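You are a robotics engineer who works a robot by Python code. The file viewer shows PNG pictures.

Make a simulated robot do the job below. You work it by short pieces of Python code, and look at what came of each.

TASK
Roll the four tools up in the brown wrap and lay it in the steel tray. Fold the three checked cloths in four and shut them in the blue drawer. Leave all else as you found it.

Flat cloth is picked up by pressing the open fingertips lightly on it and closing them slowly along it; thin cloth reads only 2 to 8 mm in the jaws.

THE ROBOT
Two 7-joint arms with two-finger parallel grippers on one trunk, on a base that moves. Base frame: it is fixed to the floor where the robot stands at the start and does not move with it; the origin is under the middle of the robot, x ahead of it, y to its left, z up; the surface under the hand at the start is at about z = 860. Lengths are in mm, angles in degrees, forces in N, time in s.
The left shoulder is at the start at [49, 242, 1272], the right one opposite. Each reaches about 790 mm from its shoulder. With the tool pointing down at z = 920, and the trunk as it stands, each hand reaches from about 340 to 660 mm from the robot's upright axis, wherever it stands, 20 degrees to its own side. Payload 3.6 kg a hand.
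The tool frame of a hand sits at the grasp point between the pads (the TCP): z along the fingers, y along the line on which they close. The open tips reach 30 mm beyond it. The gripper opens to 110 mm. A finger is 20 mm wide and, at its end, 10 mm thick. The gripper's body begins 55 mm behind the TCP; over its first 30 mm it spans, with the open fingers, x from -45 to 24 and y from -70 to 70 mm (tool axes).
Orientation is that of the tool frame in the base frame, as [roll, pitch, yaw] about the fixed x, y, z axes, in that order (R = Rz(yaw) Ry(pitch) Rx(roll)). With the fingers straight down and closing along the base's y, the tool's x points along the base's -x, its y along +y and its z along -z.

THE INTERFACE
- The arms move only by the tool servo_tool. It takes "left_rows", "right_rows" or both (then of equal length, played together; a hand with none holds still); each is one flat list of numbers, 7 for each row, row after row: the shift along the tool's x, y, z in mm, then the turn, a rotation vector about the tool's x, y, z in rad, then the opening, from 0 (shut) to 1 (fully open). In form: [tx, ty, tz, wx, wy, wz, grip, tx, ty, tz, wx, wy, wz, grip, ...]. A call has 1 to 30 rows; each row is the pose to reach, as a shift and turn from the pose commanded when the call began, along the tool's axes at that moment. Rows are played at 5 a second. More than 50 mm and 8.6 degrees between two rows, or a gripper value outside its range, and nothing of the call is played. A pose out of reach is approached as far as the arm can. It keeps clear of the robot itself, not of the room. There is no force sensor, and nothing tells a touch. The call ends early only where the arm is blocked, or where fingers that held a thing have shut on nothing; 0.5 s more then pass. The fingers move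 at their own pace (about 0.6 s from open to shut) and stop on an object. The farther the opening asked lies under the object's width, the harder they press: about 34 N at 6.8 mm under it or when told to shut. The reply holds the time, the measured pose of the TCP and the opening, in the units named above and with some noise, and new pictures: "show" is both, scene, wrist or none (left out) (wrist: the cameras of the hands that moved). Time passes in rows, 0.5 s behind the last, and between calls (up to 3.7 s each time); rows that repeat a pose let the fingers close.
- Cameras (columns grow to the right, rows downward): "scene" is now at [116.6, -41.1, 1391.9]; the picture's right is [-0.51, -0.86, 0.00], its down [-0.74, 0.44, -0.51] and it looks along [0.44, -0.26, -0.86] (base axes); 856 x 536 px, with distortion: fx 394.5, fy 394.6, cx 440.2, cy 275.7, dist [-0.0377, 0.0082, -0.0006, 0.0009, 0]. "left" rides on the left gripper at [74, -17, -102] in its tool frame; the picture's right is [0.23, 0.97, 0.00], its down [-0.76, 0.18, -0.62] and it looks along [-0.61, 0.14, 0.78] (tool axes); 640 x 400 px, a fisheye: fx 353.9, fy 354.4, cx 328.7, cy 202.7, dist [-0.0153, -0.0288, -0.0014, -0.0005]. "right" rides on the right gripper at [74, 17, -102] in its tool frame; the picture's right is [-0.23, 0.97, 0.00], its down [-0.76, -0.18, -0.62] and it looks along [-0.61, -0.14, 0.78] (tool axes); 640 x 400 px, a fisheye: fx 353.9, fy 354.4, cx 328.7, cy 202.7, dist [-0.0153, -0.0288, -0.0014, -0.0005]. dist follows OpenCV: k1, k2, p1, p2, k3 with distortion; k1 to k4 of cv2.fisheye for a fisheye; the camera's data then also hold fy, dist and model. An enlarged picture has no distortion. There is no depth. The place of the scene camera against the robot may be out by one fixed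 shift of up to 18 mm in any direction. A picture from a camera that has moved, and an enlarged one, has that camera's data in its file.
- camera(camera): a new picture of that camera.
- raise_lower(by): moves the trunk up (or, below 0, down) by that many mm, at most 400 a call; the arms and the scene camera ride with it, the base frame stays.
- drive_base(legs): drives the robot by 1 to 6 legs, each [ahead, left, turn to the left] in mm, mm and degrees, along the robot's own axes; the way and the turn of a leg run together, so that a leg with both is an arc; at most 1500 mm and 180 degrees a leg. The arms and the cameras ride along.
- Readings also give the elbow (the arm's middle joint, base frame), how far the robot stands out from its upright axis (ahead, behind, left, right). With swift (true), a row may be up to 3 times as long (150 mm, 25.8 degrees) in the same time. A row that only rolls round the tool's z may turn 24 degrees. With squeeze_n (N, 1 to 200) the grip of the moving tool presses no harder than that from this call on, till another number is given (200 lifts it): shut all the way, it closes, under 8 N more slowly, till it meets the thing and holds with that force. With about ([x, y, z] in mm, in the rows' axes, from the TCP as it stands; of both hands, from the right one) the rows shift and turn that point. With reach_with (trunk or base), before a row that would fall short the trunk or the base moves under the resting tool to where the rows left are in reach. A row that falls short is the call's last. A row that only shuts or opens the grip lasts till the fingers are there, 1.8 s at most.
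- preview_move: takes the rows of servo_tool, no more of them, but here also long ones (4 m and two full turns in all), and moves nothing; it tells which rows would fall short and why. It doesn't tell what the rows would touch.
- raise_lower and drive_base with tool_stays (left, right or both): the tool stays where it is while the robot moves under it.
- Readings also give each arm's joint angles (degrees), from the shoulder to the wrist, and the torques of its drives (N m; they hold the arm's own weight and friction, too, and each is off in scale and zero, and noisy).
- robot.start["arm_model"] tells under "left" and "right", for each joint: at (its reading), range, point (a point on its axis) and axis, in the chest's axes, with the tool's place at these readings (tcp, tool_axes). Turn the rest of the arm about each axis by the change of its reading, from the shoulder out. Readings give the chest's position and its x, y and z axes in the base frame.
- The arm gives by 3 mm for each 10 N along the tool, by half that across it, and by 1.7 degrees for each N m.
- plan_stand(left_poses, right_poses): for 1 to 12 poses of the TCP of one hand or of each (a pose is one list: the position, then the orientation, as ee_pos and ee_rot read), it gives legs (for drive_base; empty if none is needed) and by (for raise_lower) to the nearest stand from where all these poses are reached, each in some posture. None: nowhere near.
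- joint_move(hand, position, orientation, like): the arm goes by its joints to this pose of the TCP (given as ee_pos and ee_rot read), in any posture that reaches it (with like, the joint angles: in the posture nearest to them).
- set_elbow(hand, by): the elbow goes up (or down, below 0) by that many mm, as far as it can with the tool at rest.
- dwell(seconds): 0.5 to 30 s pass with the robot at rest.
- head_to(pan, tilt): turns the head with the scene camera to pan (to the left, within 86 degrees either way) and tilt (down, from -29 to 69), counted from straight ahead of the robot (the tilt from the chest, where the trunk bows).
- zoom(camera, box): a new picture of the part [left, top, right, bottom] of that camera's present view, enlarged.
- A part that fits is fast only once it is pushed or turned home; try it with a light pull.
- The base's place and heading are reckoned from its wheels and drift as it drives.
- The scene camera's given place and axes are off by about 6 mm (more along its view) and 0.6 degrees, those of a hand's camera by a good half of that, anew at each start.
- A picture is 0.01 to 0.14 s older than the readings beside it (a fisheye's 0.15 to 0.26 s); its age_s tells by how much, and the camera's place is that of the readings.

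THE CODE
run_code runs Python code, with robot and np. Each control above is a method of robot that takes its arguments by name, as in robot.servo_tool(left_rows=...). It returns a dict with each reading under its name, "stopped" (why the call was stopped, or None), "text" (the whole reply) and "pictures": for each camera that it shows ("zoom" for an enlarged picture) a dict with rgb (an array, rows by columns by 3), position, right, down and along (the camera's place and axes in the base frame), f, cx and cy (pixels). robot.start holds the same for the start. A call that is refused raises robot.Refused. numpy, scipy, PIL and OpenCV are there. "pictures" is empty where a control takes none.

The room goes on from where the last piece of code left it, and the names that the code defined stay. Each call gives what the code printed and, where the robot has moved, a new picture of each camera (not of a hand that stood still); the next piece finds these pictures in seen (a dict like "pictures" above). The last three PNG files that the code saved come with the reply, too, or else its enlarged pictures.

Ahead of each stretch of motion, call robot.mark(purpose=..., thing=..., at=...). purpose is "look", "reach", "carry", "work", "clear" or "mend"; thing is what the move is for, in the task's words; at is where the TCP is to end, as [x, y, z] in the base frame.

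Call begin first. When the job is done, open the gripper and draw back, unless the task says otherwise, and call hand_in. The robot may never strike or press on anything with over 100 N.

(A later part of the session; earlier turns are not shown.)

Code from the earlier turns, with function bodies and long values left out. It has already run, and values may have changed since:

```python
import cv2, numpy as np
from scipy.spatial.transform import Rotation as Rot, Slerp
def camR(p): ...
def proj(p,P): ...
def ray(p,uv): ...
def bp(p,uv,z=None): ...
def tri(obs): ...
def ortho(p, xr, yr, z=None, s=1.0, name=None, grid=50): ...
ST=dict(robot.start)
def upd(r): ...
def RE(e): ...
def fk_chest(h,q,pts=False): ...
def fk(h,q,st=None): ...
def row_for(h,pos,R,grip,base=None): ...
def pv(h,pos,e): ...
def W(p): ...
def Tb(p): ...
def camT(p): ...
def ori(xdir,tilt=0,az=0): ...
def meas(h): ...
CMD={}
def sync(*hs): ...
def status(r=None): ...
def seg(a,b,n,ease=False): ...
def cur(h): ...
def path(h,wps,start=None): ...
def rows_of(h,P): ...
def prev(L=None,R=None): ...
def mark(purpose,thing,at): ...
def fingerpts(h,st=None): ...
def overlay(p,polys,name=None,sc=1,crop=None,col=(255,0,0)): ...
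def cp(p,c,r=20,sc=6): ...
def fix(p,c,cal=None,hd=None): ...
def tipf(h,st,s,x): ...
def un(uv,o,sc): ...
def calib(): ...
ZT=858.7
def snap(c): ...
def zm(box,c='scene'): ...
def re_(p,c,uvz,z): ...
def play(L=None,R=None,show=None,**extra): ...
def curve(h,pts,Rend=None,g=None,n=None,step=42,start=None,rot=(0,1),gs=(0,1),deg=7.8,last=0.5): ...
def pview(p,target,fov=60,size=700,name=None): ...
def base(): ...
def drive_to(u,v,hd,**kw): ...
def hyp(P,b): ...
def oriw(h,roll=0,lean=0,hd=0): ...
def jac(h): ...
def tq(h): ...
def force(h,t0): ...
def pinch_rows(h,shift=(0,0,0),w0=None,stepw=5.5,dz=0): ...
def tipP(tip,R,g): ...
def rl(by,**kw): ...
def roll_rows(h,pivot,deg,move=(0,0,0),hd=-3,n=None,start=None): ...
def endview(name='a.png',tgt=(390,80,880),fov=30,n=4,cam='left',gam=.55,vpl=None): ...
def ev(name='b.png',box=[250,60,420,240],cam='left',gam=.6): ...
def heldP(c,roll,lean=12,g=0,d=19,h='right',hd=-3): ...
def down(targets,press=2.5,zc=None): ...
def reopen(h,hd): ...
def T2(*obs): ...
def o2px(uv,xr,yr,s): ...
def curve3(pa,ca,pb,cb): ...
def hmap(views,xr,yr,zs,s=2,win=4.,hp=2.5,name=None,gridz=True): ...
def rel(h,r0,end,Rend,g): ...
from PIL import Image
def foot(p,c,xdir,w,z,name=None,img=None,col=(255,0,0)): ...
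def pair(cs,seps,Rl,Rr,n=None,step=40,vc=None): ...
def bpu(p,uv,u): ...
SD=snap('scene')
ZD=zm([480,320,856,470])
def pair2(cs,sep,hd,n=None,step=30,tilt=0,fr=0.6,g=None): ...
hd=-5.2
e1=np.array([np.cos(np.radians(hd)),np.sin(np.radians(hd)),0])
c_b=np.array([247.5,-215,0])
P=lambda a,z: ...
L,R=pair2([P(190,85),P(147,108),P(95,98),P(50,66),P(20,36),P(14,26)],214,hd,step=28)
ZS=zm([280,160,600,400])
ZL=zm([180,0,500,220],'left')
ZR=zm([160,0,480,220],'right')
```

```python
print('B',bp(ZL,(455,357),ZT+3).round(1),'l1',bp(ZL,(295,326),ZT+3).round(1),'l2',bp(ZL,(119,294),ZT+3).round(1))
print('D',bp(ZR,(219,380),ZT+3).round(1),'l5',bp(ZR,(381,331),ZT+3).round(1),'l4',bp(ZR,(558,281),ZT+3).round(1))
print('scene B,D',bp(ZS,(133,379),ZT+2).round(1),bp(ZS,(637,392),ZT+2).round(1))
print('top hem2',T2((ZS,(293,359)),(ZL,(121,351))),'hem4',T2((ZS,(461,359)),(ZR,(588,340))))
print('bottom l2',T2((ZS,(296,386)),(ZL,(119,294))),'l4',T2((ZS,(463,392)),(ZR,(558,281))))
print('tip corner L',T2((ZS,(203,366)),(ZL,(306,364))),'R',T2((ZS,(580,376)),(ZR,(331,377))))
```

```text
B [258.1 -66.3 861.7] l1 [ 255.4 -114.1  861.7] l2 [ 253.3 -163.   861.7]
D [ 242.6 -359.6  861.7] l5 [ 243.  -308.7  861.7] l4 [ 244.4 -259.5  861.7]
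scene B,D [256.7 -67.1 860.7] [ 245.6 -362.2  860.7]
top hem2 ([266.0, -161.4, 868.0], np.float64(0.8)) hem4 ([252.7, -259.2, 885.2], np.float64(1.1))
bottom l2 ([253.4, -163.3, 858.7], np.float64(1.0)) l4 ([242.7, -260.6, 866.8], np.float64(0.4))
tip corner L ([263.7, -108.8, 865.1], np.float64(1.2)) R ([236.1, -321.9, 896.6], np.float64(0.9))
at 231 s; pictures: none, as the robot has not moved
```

```python
mark('work','yellow cloth: first fold',(250,-214,908))
L=path('left',[((259,-107.5,911),ori(177),0,-2)]);R=path('right',[((241,-321,908),ori(177),0,-2)])
play(L,R)
mark('clear','yellow cloth',(260,-214,985))
L=path('left',[((259,-106,911),None,12,-1),((259,-103,912),None,24,-1),((259,-102,916),None,28,-1),((265,-85,985),None,45,-3)])
R=path('right',[((241,-322.5,908),None,12,-1),((241,-325,909),None,24,-1),((241,-326,913),None,28,-1),((250,-345,985),None,45,-3)])
play(L,R)
status()
ZS=zm([280,200,600,400]);Image.fromarray(ZS['rgb']).save('a.png')
ZL=zm([20,40,420,300],'left');Image.fromarray(ZL['rgb']).save('b.png')
ZR=zm([240,40,640,300],'right');Image.fromarray(ZR['rgb']).save('c.png')
```

```text
left tcp [263.7 -85.6 985.6] d [-1.3 -0.6  0.6] x [-1.0, 0.06, -0.01] z [0.01, -0.0, -1.0] grip 44.8 
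   q [107.1, 42.3, -98.5, 116.8, 125.0, -101.5, 102.1] tq [11.53, 1.01, 6.34, -1.27, -0.24, -0.16, 0.25] elb [ 153.8  182.7 1200.9]
right tcp [ 248.6 -345.6  985.9] d [-1.4 -0.6  0.9] x [-1.0, 0.05, 0.0] z [-0.0, -0.0, -1.0] grip 45.5 
   q [94.7, 31.3, -83.9, 115.1, 127.2, -116.9, 125.4] tq [14.22, 0.42, 6.98, -1.13, 0.11, -0.14, 0.08] elb [ 186.1 -626.3 1151.9]
base [-174.7 -245.4] -0.2 chest [-113.7 -247.6 1173.9] bow 9.2 t 233.0 out [490.0, 290.0, 500.0, 440.0] stopped None
at 233 s; pictures: scene, right, left, a.png, b.png, c.png
```

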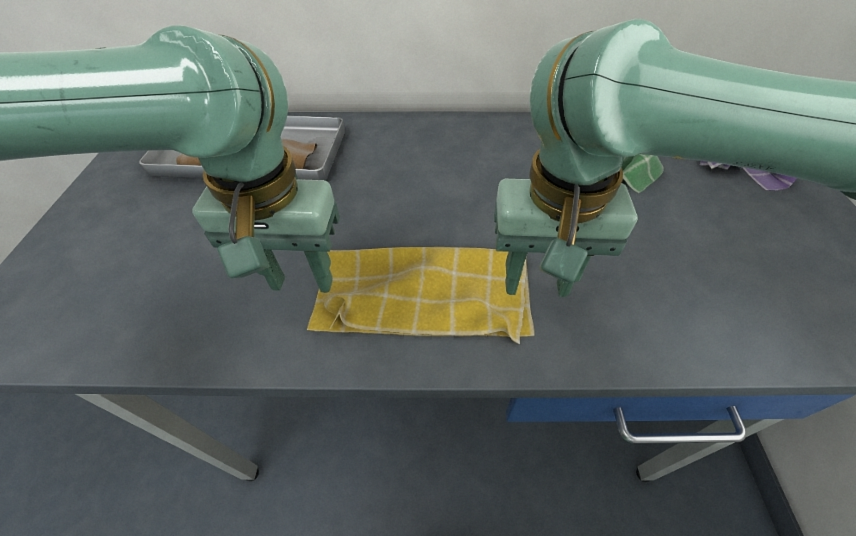

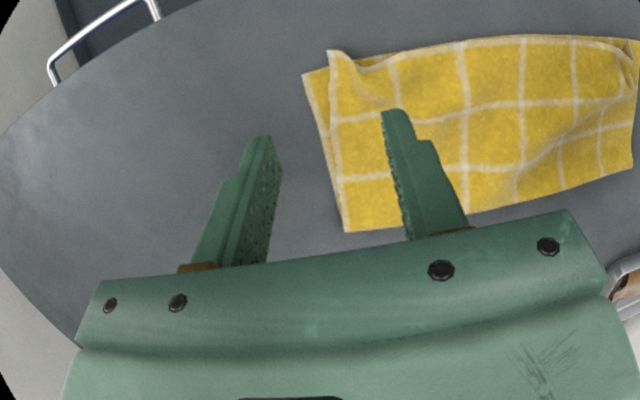

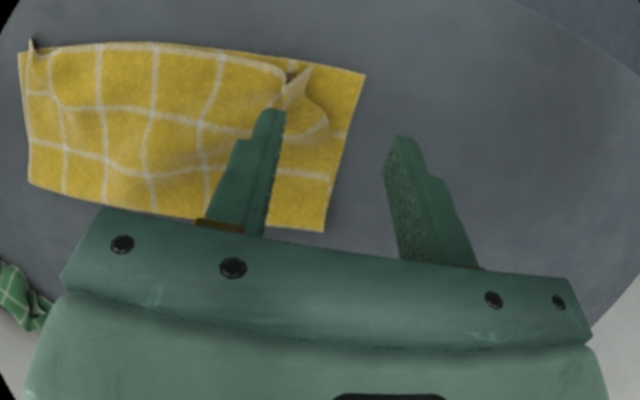

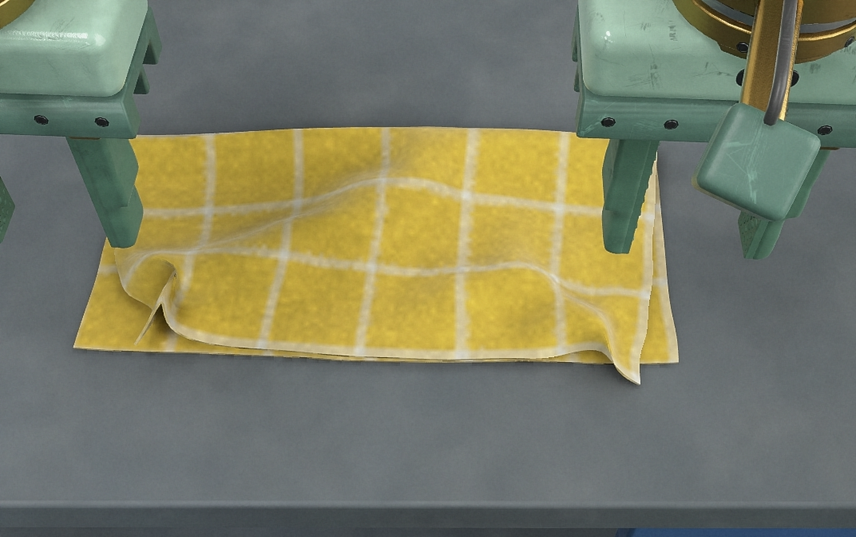

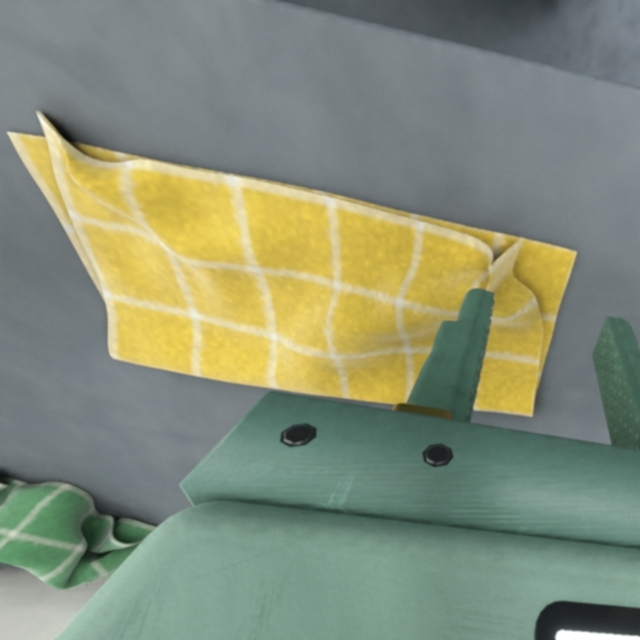

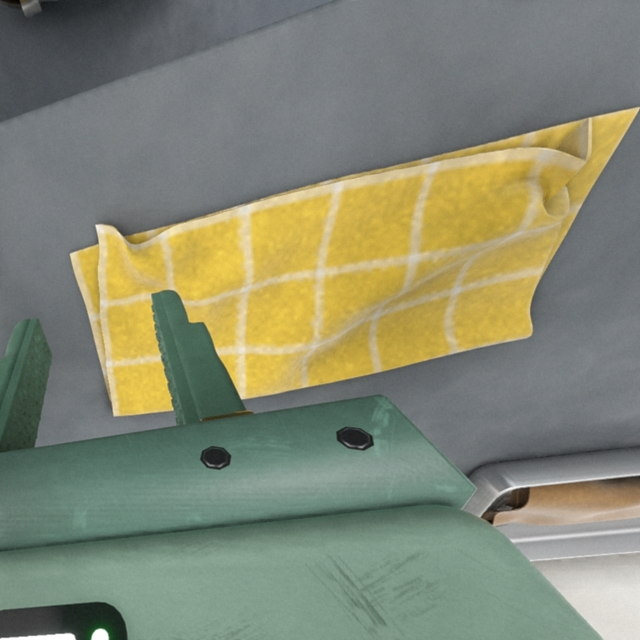

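```python
a=zm([295,280,385,345]);Image.fromarray(a['rgb']).save('a.png')
b=zm([250,45,380,150],'left');Image.fromarray(b['rgb']).save('b.png')
c=zm([290,30,420,135],'right');Image.fromarray(c['rgb']).save('c.png')
print(T2((ZS,(136,344)),(ZL,(518,239)),(ZR,(590,116))),T2((ZS,(163,303)),(ZL,(492,262)),(ZR,(586,163))))
print(T2((ZS,(640,384)),(ZL,(38,111)),(ZR,(97,225))))
print('crease',T2((ZL,(533,414)),(ZR,(532,336))),T2((ZL,(112,356)),(ZR,(113,415))))
print('hump',T2((ZS,(384,181)),(ZL,(335,356)),(ZR,(307,349))),'r1c3',T2((ZS,(372,267)),(ZL,(336,283)),(ZR,(322,272))))
print('hem3',T2((ZS,(360,352)),(ZL,(333,203)),(ZR,(339,190))),'crease3',T2((ZS,(385,129)),(ZL,(346,397)),(ZR,(303,387))))
```

```text
([249.4, -101.8, 877.6], np.float64(4.6)) ([260.7, -115.0, 896.2], np.float64(2.2))
([233.3, -341.5, 866.7], np.float64(3.9))
crease ([380.4, -72.6, 880.4], np.float64(3.1)) ([373.4, -367.1, 883.0], np.float64(3.6))
hump ([351.1, -218.4, 876.6], np.float64(4.3)) r1c3 ([298.5, -211.9, 870.0], np.float64(3.9))
hem3 ([252.1, -207.0, 866.2], np.float64(3.6)) crease3 ([389.3, -217.7, 875.7], np.float64(5.1))
at 233 s; pictures: a.png, b.png, c.png
```

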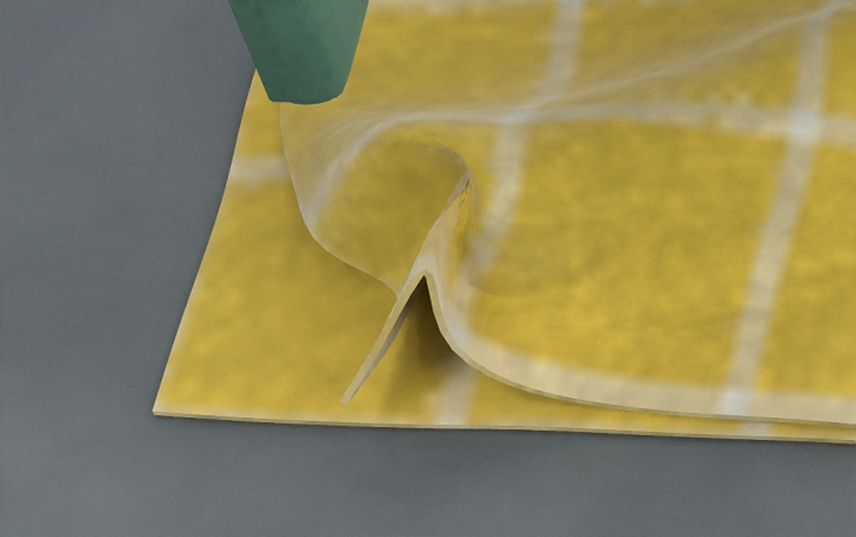

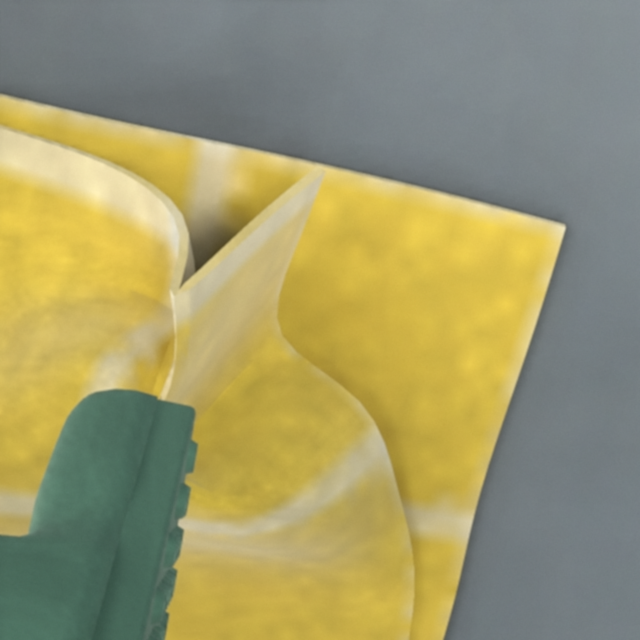

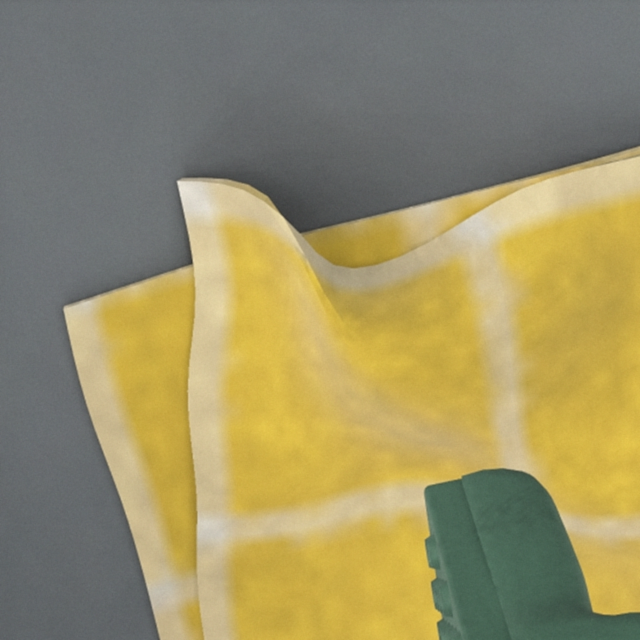

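```python
for nm,s,l in [('tip',(343,403),(322,168)),('crease front',(424,270),(176,293)),('side kink',(398,297),(279,335)),('row1 end',(314,235),(372,423)),('B',(154,412),(565,226)),('l1 low',(453,424),(215,143)),('hem base',(520,383),(110,165))]:
    print(nm,T2((a,s),(b,l)))
Rq=ori(177,40,-3)
prev(path('left',[(tipP((235,-90,880),Rq,.4)[0],Rq,45),(tipP((265,-90,875),Rq,.4)[0],Rq,45),(tipP((265,-50,875),Rq,.4)[0],Rq,45)]))
```

```text
tip ([256.0, -98.6, 866.1], np.float64(1.4))
crease front ([266.4, -114.5, 889.4], np.float64(1.9))
side kink ([283.3, -101.2, 855.2], np.float64(2.2))
row1 end ([294.6, -85.5, 856.1], np.float64(1.9))
B ([263.8, -62.5, 849.0], np.float64(0.7))
l1 low ([258.1, -113.7, 855.8], np.float64(1.5))
hem base ([259.5, -126.3, 866.9], np.float64(1.9))
preview(8 rows): left hand would fall short: row 6 (row 6: joint 4 at its end (1 is at the shoulder); short by 11.0 mm and 5.0 degrees; another posture of the arm reaches the last pose)
at 233 s; pictures: scene
```

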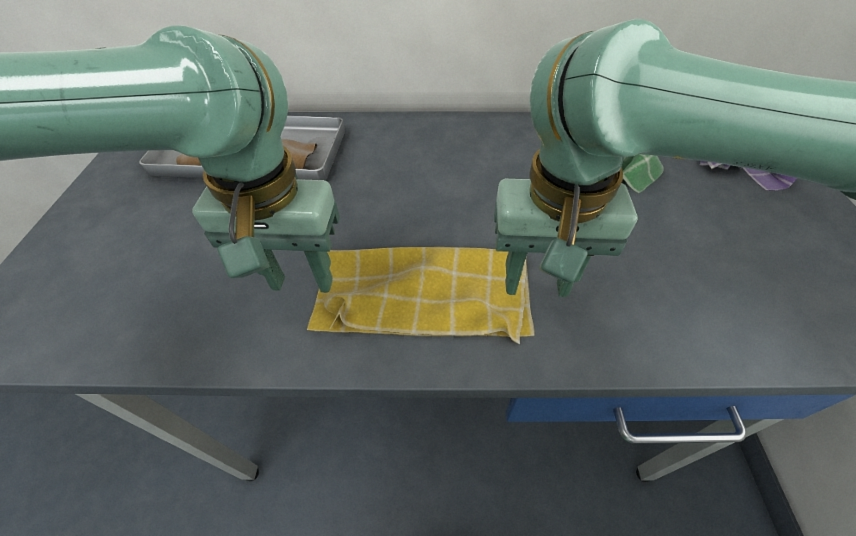

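```python
mark('work','yellow cloth: smooth the corner',(252,-50,898))
Rq=ori(177,28,-3)
T=lambda u,v,z:tipP((u,v,z),Rq,0)[0]
L=curve('left',[T(240,-85,895),T(243,-85,873)],Rq,g=45,step=34)
L+=path('left',[(T(266,-85.5,871),None,45,-2),(T(266,-48,872),None,45,-4),(T(263,-38,895),None,45,-1)],start=L[-1])
L+=curve('left',[(270,-70,965),(316,-205,960)],ori(176),g=50,start=L[-1],step=38)
R=curve('right',[(300,-450,985)],ori(180),g=40,n=9)
if prev(L,R): play(L,R)
status()
ZS=zm([280,200,600,400]);Image.fromarray(ZS['rgb']).save('a.png')
ZL=zm([130,0,590,280],'left');Image.fromarray(ZL['rgb']).save('b.png')
```

```text
preview(17 rows): every row is in reach
left tcp [ 314.8 -205.3  960.2] d [-1.2 -0.3  0.2] x [-1.0, 0.07, -0.0] z [0.0, -0.0, -1.0] grip 50.8 
   q [102.8, 18.0, -98.4, 93.2, 123.4, -99.2, 101.4] tq [13.26, 1.83, 7.14, -0.23, -0.3, -0.06, 0.23] elb [ 211.2   62.8 1187.1]
right tcp [ 299.6 -450.1  985.6] d [-0.4 -0.1  0.6] x [-1.0, -0.0, -0.0] z [0.0, -0.0, -1.0] grip 39.5 
   q [90.6, 45.3, -78.3, 109.3, 127.1, -120.3, 103.9] tq [13.63, 2.0, 7.5, -1.07, 0.04, -0.04, 0.0] elb [ 142.8 -691.8 1141.9]
base [-174.7 -245.4] -0.2 chest [-113.7 -247.4 1174.2] bow 9.2 t 236.9 out [540.0, 290.0, 370.0, 510.0] stopped None
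at 237 s; pictures: scene, right, left, a.png, b.png
```

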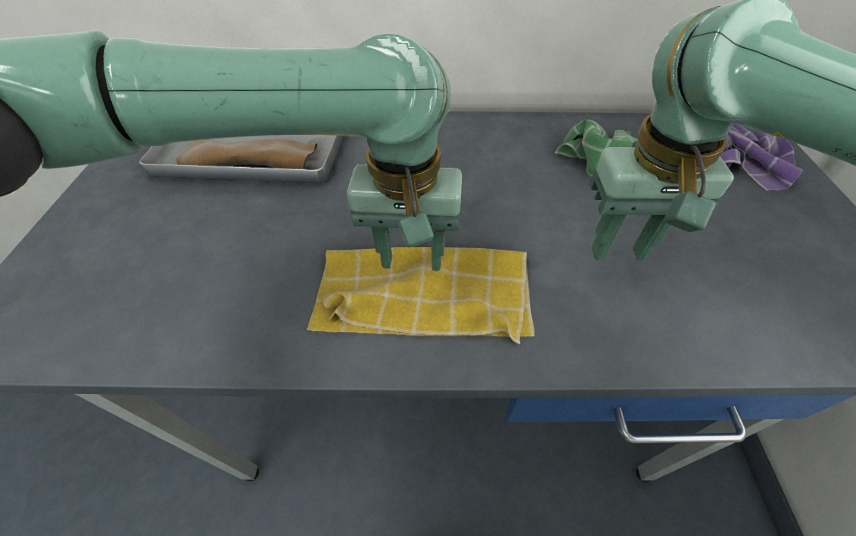

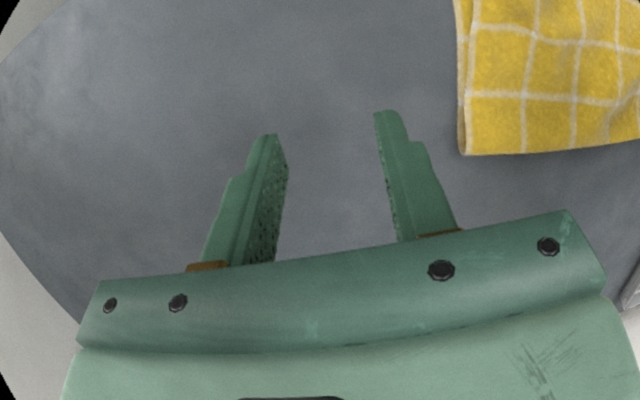

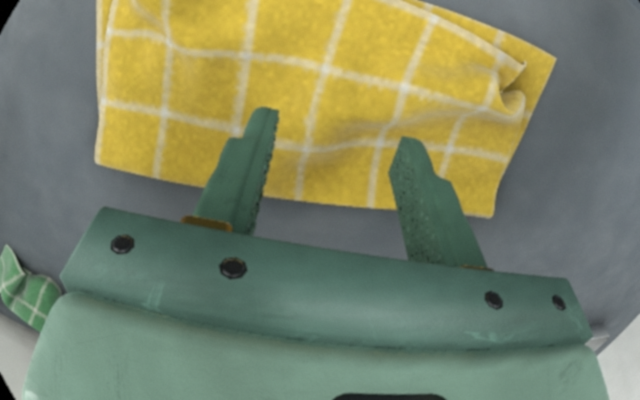

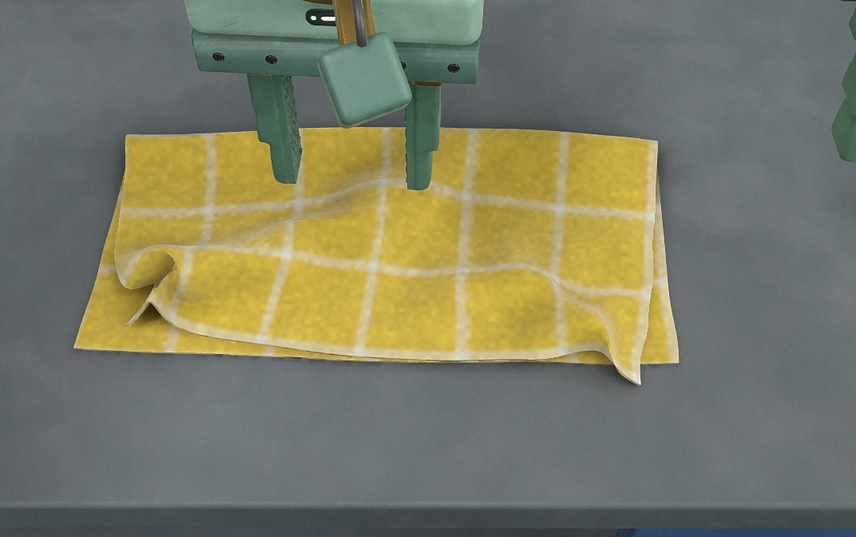

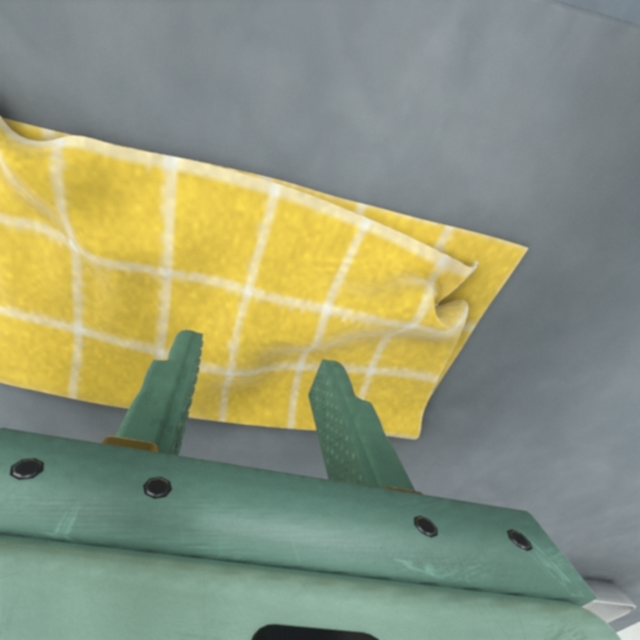

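```python
PLp=snap('left')
print(bp(PLp,(556,58),ZT+3).round(0),bp(PLp,(494,217),ZT+12).round(0),bp(PLp,(95,162),ZT+12).round(0),bp(ZL,(250,291),ZT+7).round(0))
mark('reach','yellow cloth: middle line',(322,-215,892))
L=curve('left',[(321,-214,925),(322,-215,903)],ori(177),g=48,step=26)
L+=path('left',[((322,-215,891.3),None,48,-3)],start=L[-1])
play(L)
give=meas('left')[0][2]-CMD['left'][0][2];print(meas('left')[0],give)
play(pinch_rows('left',dz=0 if give>2.5 else -1.5)[:-1])
status()
ZS=zm([280,200,600,400]);Image.fromarray(ZS['rgb']).save('a.png')
ZL=zm([200,0,480,240],'left');Image.fromarray(ZL['rgb']).save('b.png')
```

```text
[257. -66. 862.] [388. -66. 871.] [ 383. -376.  871.] [ 302. -211.  866.]
[ 321.2 -215.6  894.6] 3.300000000000068
left tcp [ 321.4 -215.9  894.7] d [-0.6 -0.9  3.4] x [-1.0, 0.05, -0.0] z [0.0, -0.0, -1.0] grip 3.0 
   q [95.0, 15.0, -100.2, 87.8, 114.4, -93.8, 98.8] tq [11.49, 2.14, 3.99, -0.19, -0.45, -0.34, 0.2] elb [ 213.2   46.9 1144. ]
right tcp [ 299.1 -450.4  985.7] d [-0.9 -0.4  0.7] x [-1.0, -0.0, -0.0] z [0.0, -0.0, -1.0] grip 39.5 
   q [90.6, 45.3, -78.3, 109.3, 127.1, -120.3, 103.9] tq [13.89, 1.2, 7.37, -0.67, 0.06, -0.01, 0.06] elb [ 142.8 -691.8 1141.9]
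base [-174.7 -245.4] -0.2 chest [-113.9 -247.7 1174.4] bow 9.1 t 245.9 out [540.0, 290.0, 360.0, 510.0] stopped None
at 246 s; pictures: scene, left, a.png, b.png
```

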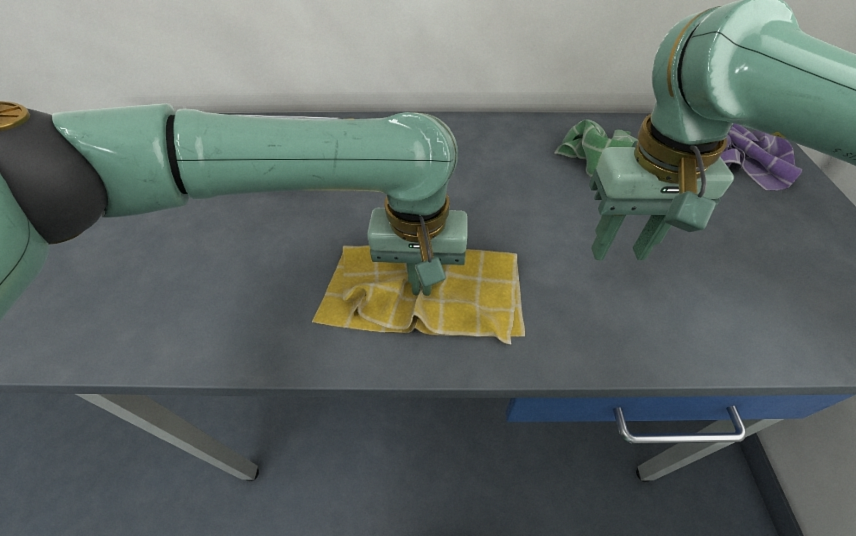

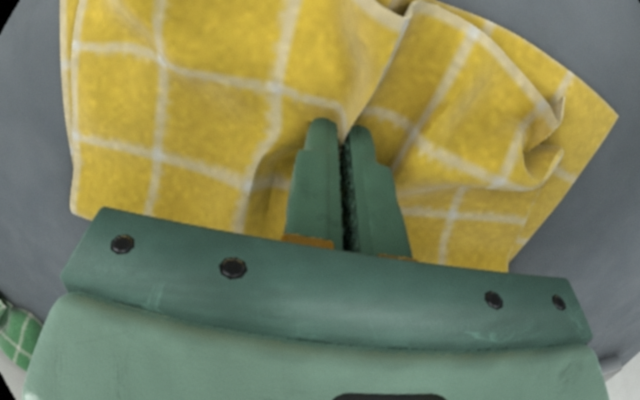

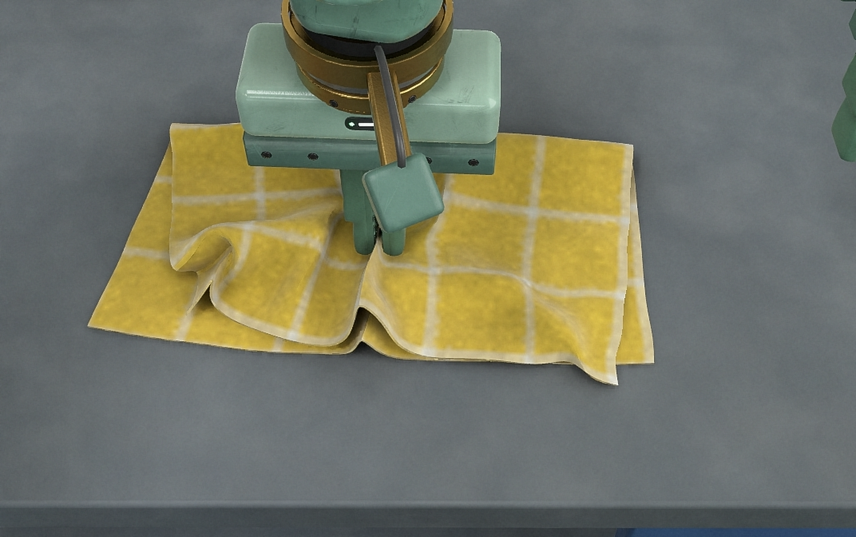

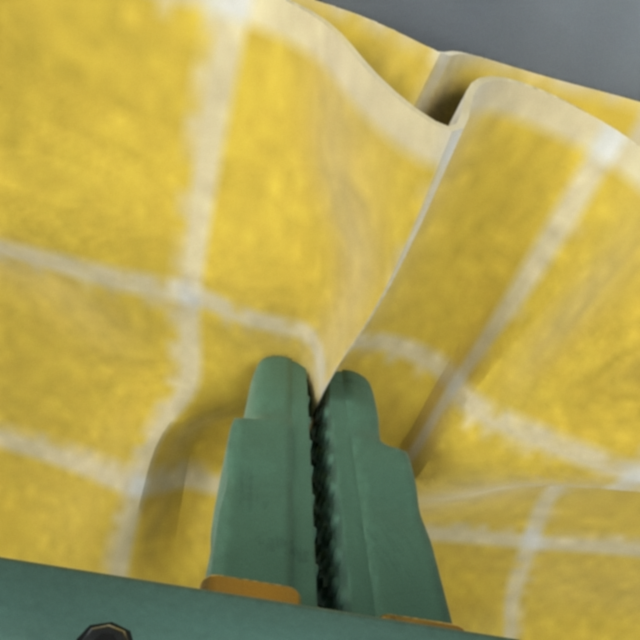

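```python
mark('work','yellow cloth: second fold',(322,-215,935))
play(path('left',[((322,-215,935),None,0,-3)]))
print(ST['left_grip_width'])
ZS=zm([300,220,560,383]);Image.fromarray(ZS['rgb']).save('a.png')
ZL=zm([160,0,520,240],'left');Image.fromarray(ZL['rgb']).save('b.png')
ZR=zm([420,0,640,190],'right');Image.fromarray(ZR['rgb']).save('c.png')
```

```text
2.5
at 247 s; pictures: scene, left, a.png, b.png, c.png
```

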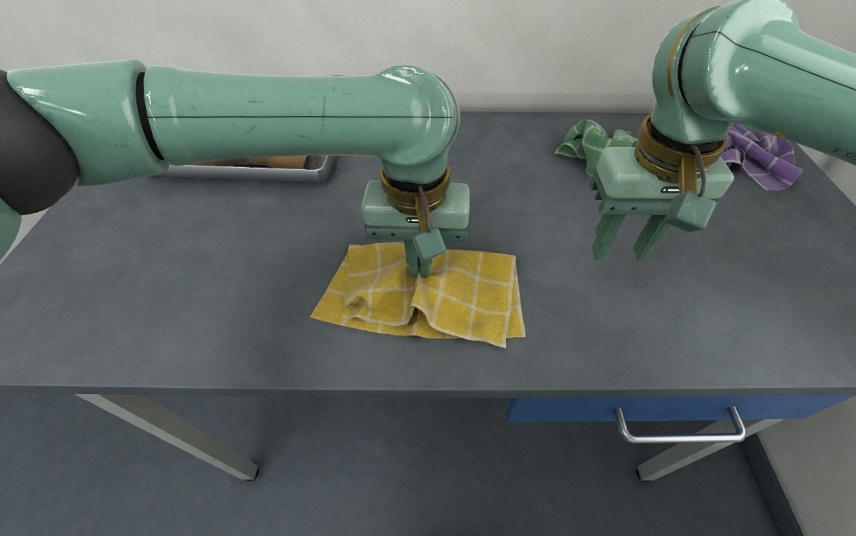

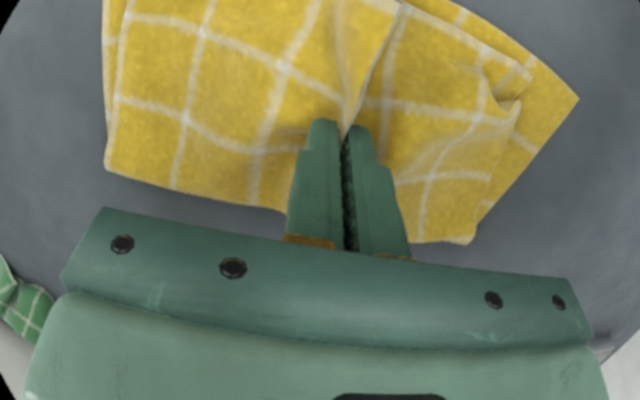

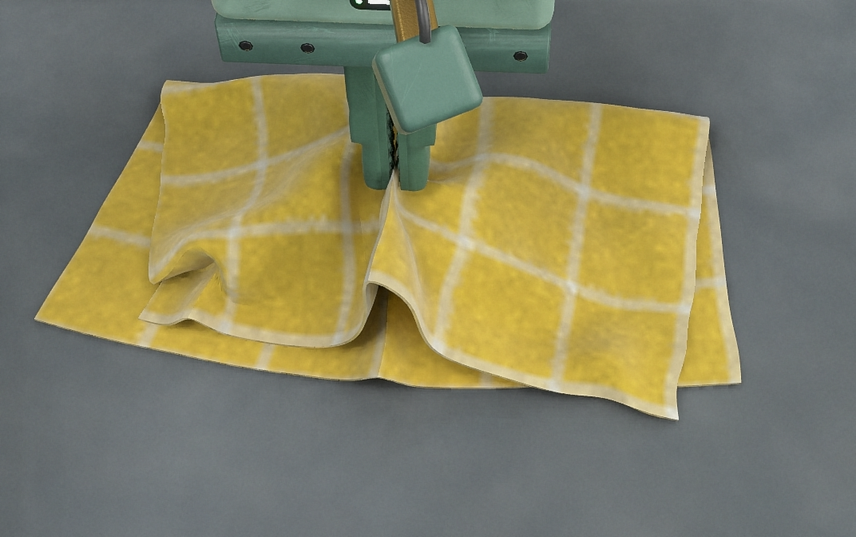

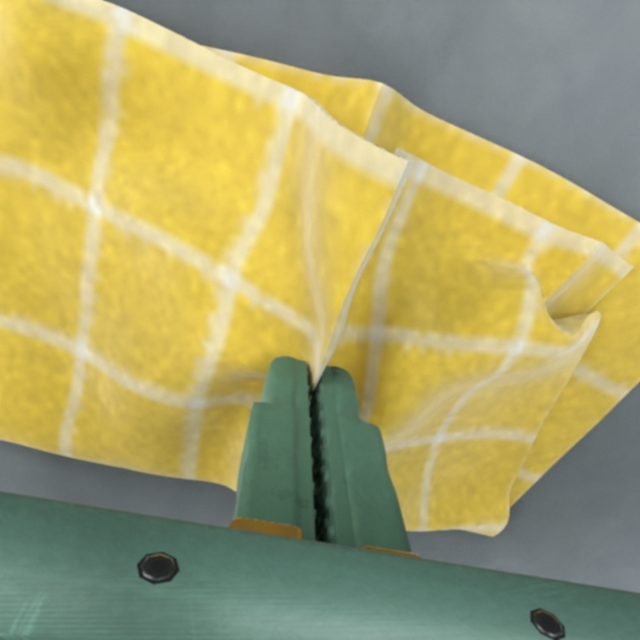

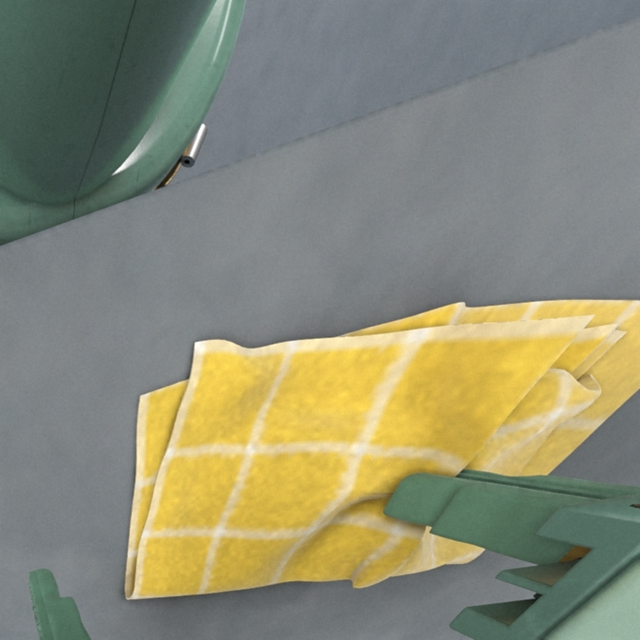

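```python
mark('mend','yellow cloth: lay the upper layer back',(322,-215,892))
L=path('left',[((322,-215,900),None,0,-3),((322,-215,892.5),None,0,-2),((322,-215,892.5),None,14,-1),((322,-215,892.5),None,48,-4),((322,-215,905),None,48,-1)])
L+=curve('left',[(310,-190,950),(272,-105,950)],ori(177),g=38,start=L[-1])
Rm=ori(270)
R=path('right',[((300,-450,985),ori(270),36,42,8.2)])
R+=path('right',[((262,-370,975),ori(357),34,42,8.2)],start=R[-1])
print(len(L),len(R))
if prev(L,R): play(L,R)
status()
ZS=zm([280,200,600,400]);Image.fromarray(ZS['rgb']).save('a.png')
ZL=zm([180,0,500,240],'left');Image.fromarray(ZL['rgb']).save('b.png')
ZR=zm([160,0,480,240],'right');Image.fromarray(ZR['rgb']).save('c.png')
```

```text
15 22
preview(22 rows): every row is in reach
left tcp [ 271.3 -105.6  950.3] d [-0.7 -0.6  0.3] x [-1.0, 0.05, -0.0] z [0.0, -0.0, -1.0] grip 38.5 
   q [103.5, 37.9, -101.0, 113.5, 119.1, -96.8, 101.6] tq [12.26, 0.91, 6.78, -0.19, -0.25, -0.1, 0.21] elb [ 169.5  163.1 1185.9]
right tcp [ 260.9 -370.3  975.6] d [-1.1 -0.3  0.6] x [1.0, -0.05, 0.0] z [-0.0, -0.0, -1.0] grip 33.5 
   q [77.1, 31.5, -65.0, 114.3, 132.0, -140.7, -45.9] tq [13.1, 0.38, 6.99, -0.05, -0.04, -0.16, 0.02] elb [ 169.6 -630.3 1078. ]
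base [-174.7 -245.4] -0.2 chest [-113.4 -247.7 1174.2] bow 9.2 t 252.1 out [530.0, 290.0, 480.0, 460.0] stopped None
at 252 s; pictures: scene, right, left, a.png, b.png, c.png
```

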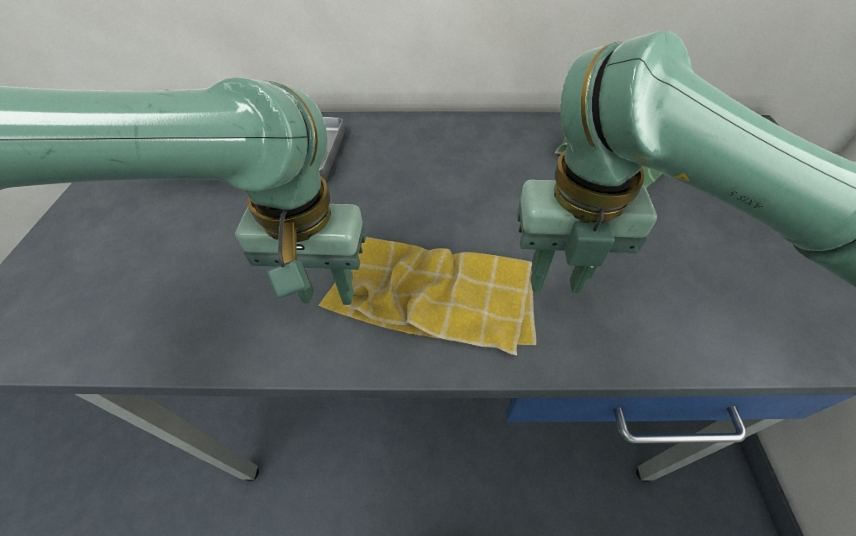

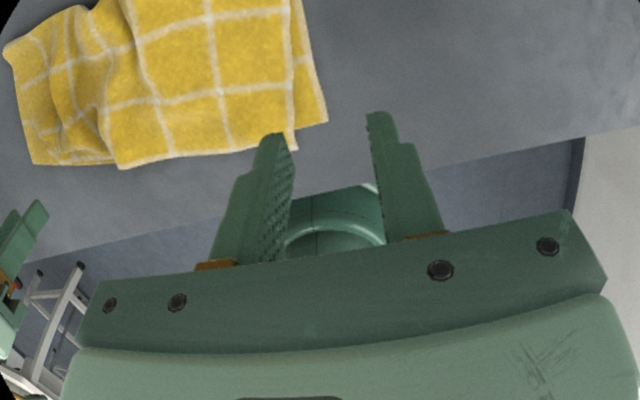

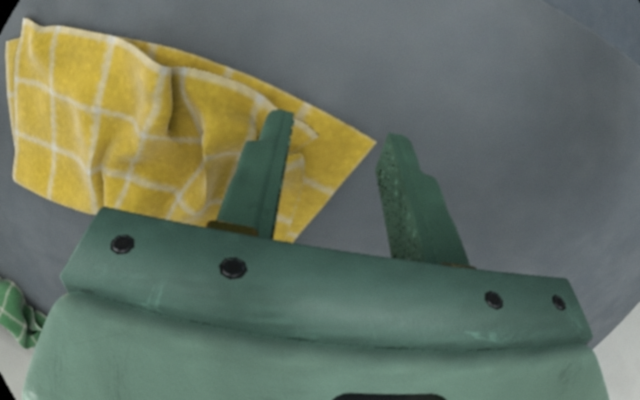

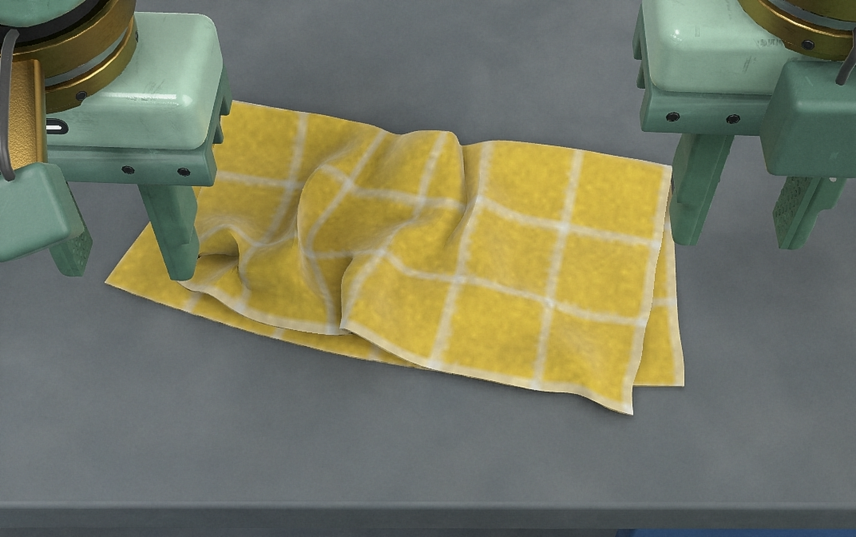

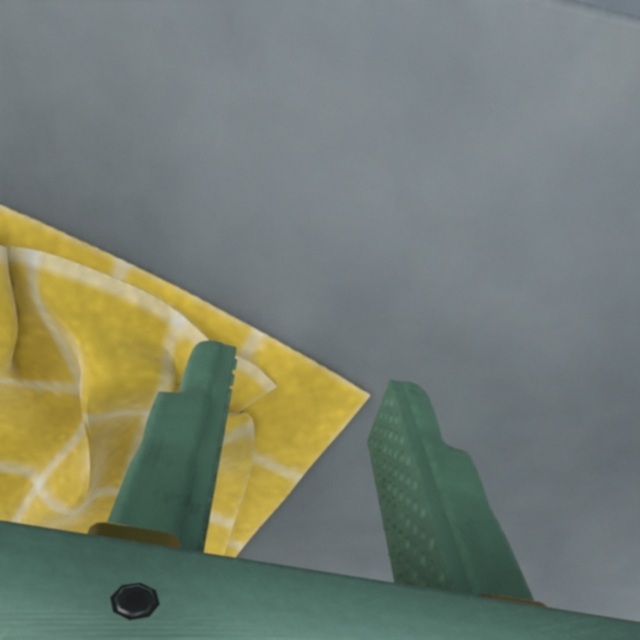

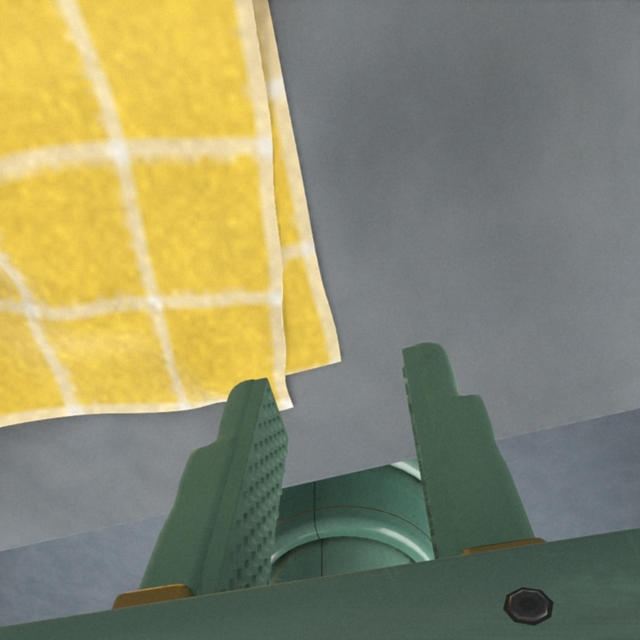

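```python
b=zm([215,70,395,215],'left');Image.fromarray(b['rgb']).save('b.png')
c=zm([0,60,140,200],'right');Image.fromarray(c['rgb']).save('c.png')
a=zm([315,265,415,335]);Image.fromarray(a['rgb']).save('a.png')
print('C',bp(ZR,(293,407),ZT+4).round(1),bp(ZS,(633,414),ZT+4).round(1),T2((ZR,(293,407)),(ZS,(633,414))))
print('D',bp(ZR,(341,361),ZT+2).round(1),bp(ZS,(684,386),ZT+2).round(1),'C l5',bp(ZR,(184,408),ZT+4).round(1),'C r1',bp(ZR,(281,299),ZT+6).round(1))
print('A',[bp(ZL,(277,386),zz).round(0) for zz in (864,874,884)],'l1',[bp(ZL,(179,316),zz).round(0) for zz in (864,874)],'B',bp(ZL,(370,394),862).round(0))
```

```text
C [ 217.2 -337.   862.7] [ 217.5 -336.4  862.7] ([217.3, -336.7, 862.7], np.float64(0.3))
D [ 231.4 -363.   860.7] [ 232.9 -363.3  860.7] C l5 [ 230.  -291.1  862.7] C r1 [ 264.1 -348.5  864.7]
A [array([ 298., -110.,  864.]), array([ 293., -111.,  874.]), array([ 288., -111.,  884.])] l1 [array([ 278., -147.,  864.]), array([ 274., -146.,  874.])] B [297. -75. 862.]
at 252 s; pictures: b.png, c.png, a.png
```

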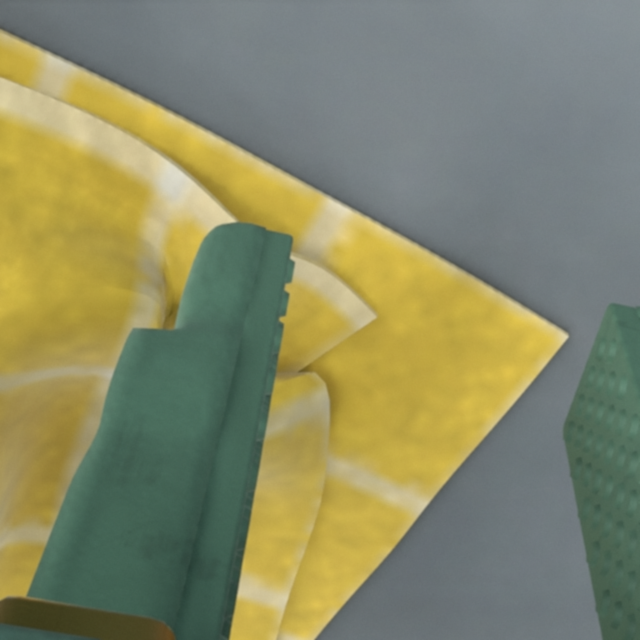

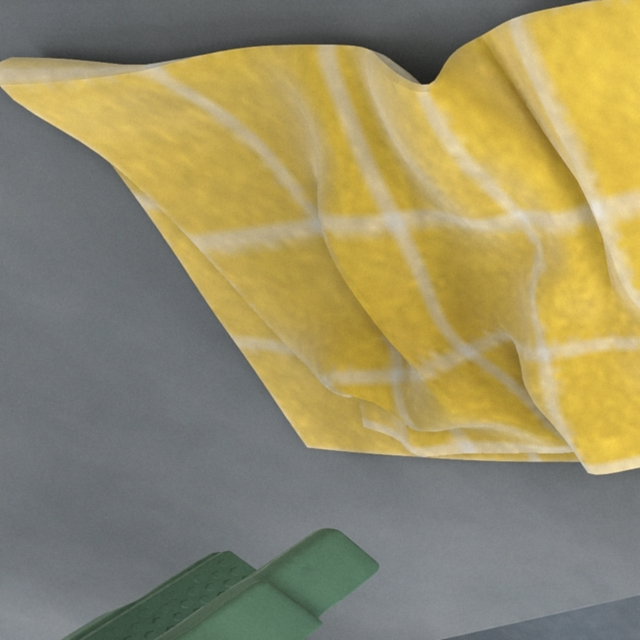

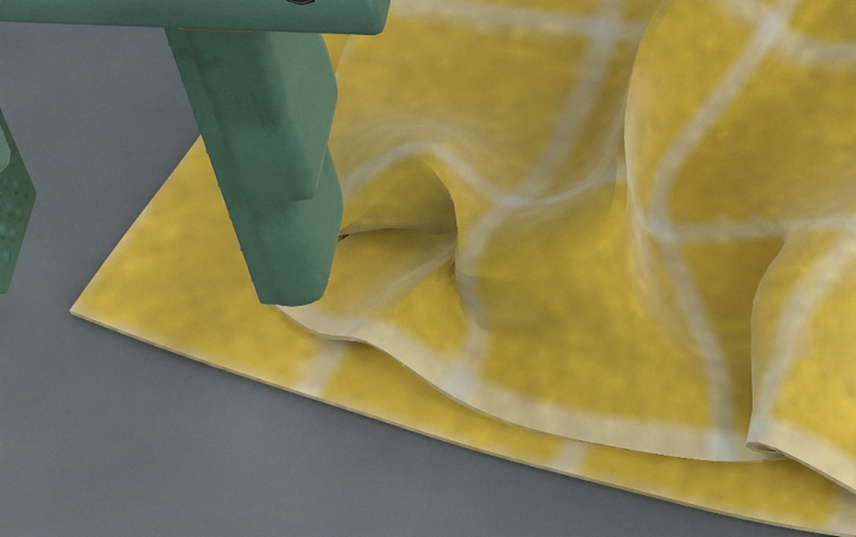

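```python
mark('mend','yellow cloth: take its two corners again',(290,-134,892))
L=curve('left',[(288,-130,925),(290,-134,904)],ori(152),g=31,step=26,rot=(0,.8))
R=curve('right',[(232,-325,935),(228,-318,900)],ori(344),g=31,step=30,rot=(0,.8))
n=max(len(L),len(R));L=curve('left',[(288,-130,925),(290,-134,904)],ori(152),g=31,step=26,rot=(0,.8),n=n);R=curve('right',[(232,-325,935),(228,-318,900)],ori(344),g=31,step=30,rot=(0,.8),n=n)
L+=path('left',[((290,-134,892.2),None,31,-3)],start=L[-1]);R+=path('right',[((228,-318,888.3),None,31,-3)],start=R[-1])
if prev(L,R): play(L,R)
gl=meas('left')[0][2]-CMD['left'][0][2];gr=meas('right')[0][2]-CMD['right'][0][2];print(gl,gr,ST['left_grip_width'],ST['right_grip_width'])
ZL=zm([220,40,460,220],'left');Image.fromarray(ZL['rgb']).save('a.png')
play(pinch_rows('left',dz=0 if gl>1.6 else -1.5)[:-1],pinch_rows('right',dz=0 if gr>1.6 else -1.5)[:-1])
status()
ZL=zm([220,40,460,220],'left');Image.fromarray(ZL['rgb']).save('b.png')
ZS=zm([280,200,600,400]);Image.fromarray(ZS['rgb']).save('c.png')
```

```text
preview(8 rows): every row is in reach
3.0 3.0 29.5 30.2
left tcp [ 289.2 -134.7  895.2] d [-0.8 -0.7  3. ] x [-0.88, 0.47, -0.0] z [0.0, -0.0, -1.0] grip 2.0 
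   q [93.6, 31.2, -98.7, 104.9, 111.1, -95.9, 75.7] tq [10.91, 2.33, 4.96, 0.2, -0.42, -0.37, 0.17] elb [ 186.2  130.9 1139.2]
right tcp [ 227.2 -317.7  891.4] d [-0.8  0.3  3.1] x [0.96, -0.28, -0.0] z [-0.0, 0.0, -1.0] grip 1.5 
   q [65.7, 24.0, -70.2, 114.3, 113.1, -133.9, -33.3] tq [10.99, 0.84, 4.45, 0.59, 0.0, -0.15, 0.05] elb [ 157.8 -591.5 1015.1]
base [-174.7 -245.4] -0.2 chest [-114.2 -247.8 1173.7] bow 9.2 t 256.9 out [510.0, 290.0, 440.0, 410.0] stopped None
at 257 s; pictures: scene, right, left, a.png, b.png, c.png
```

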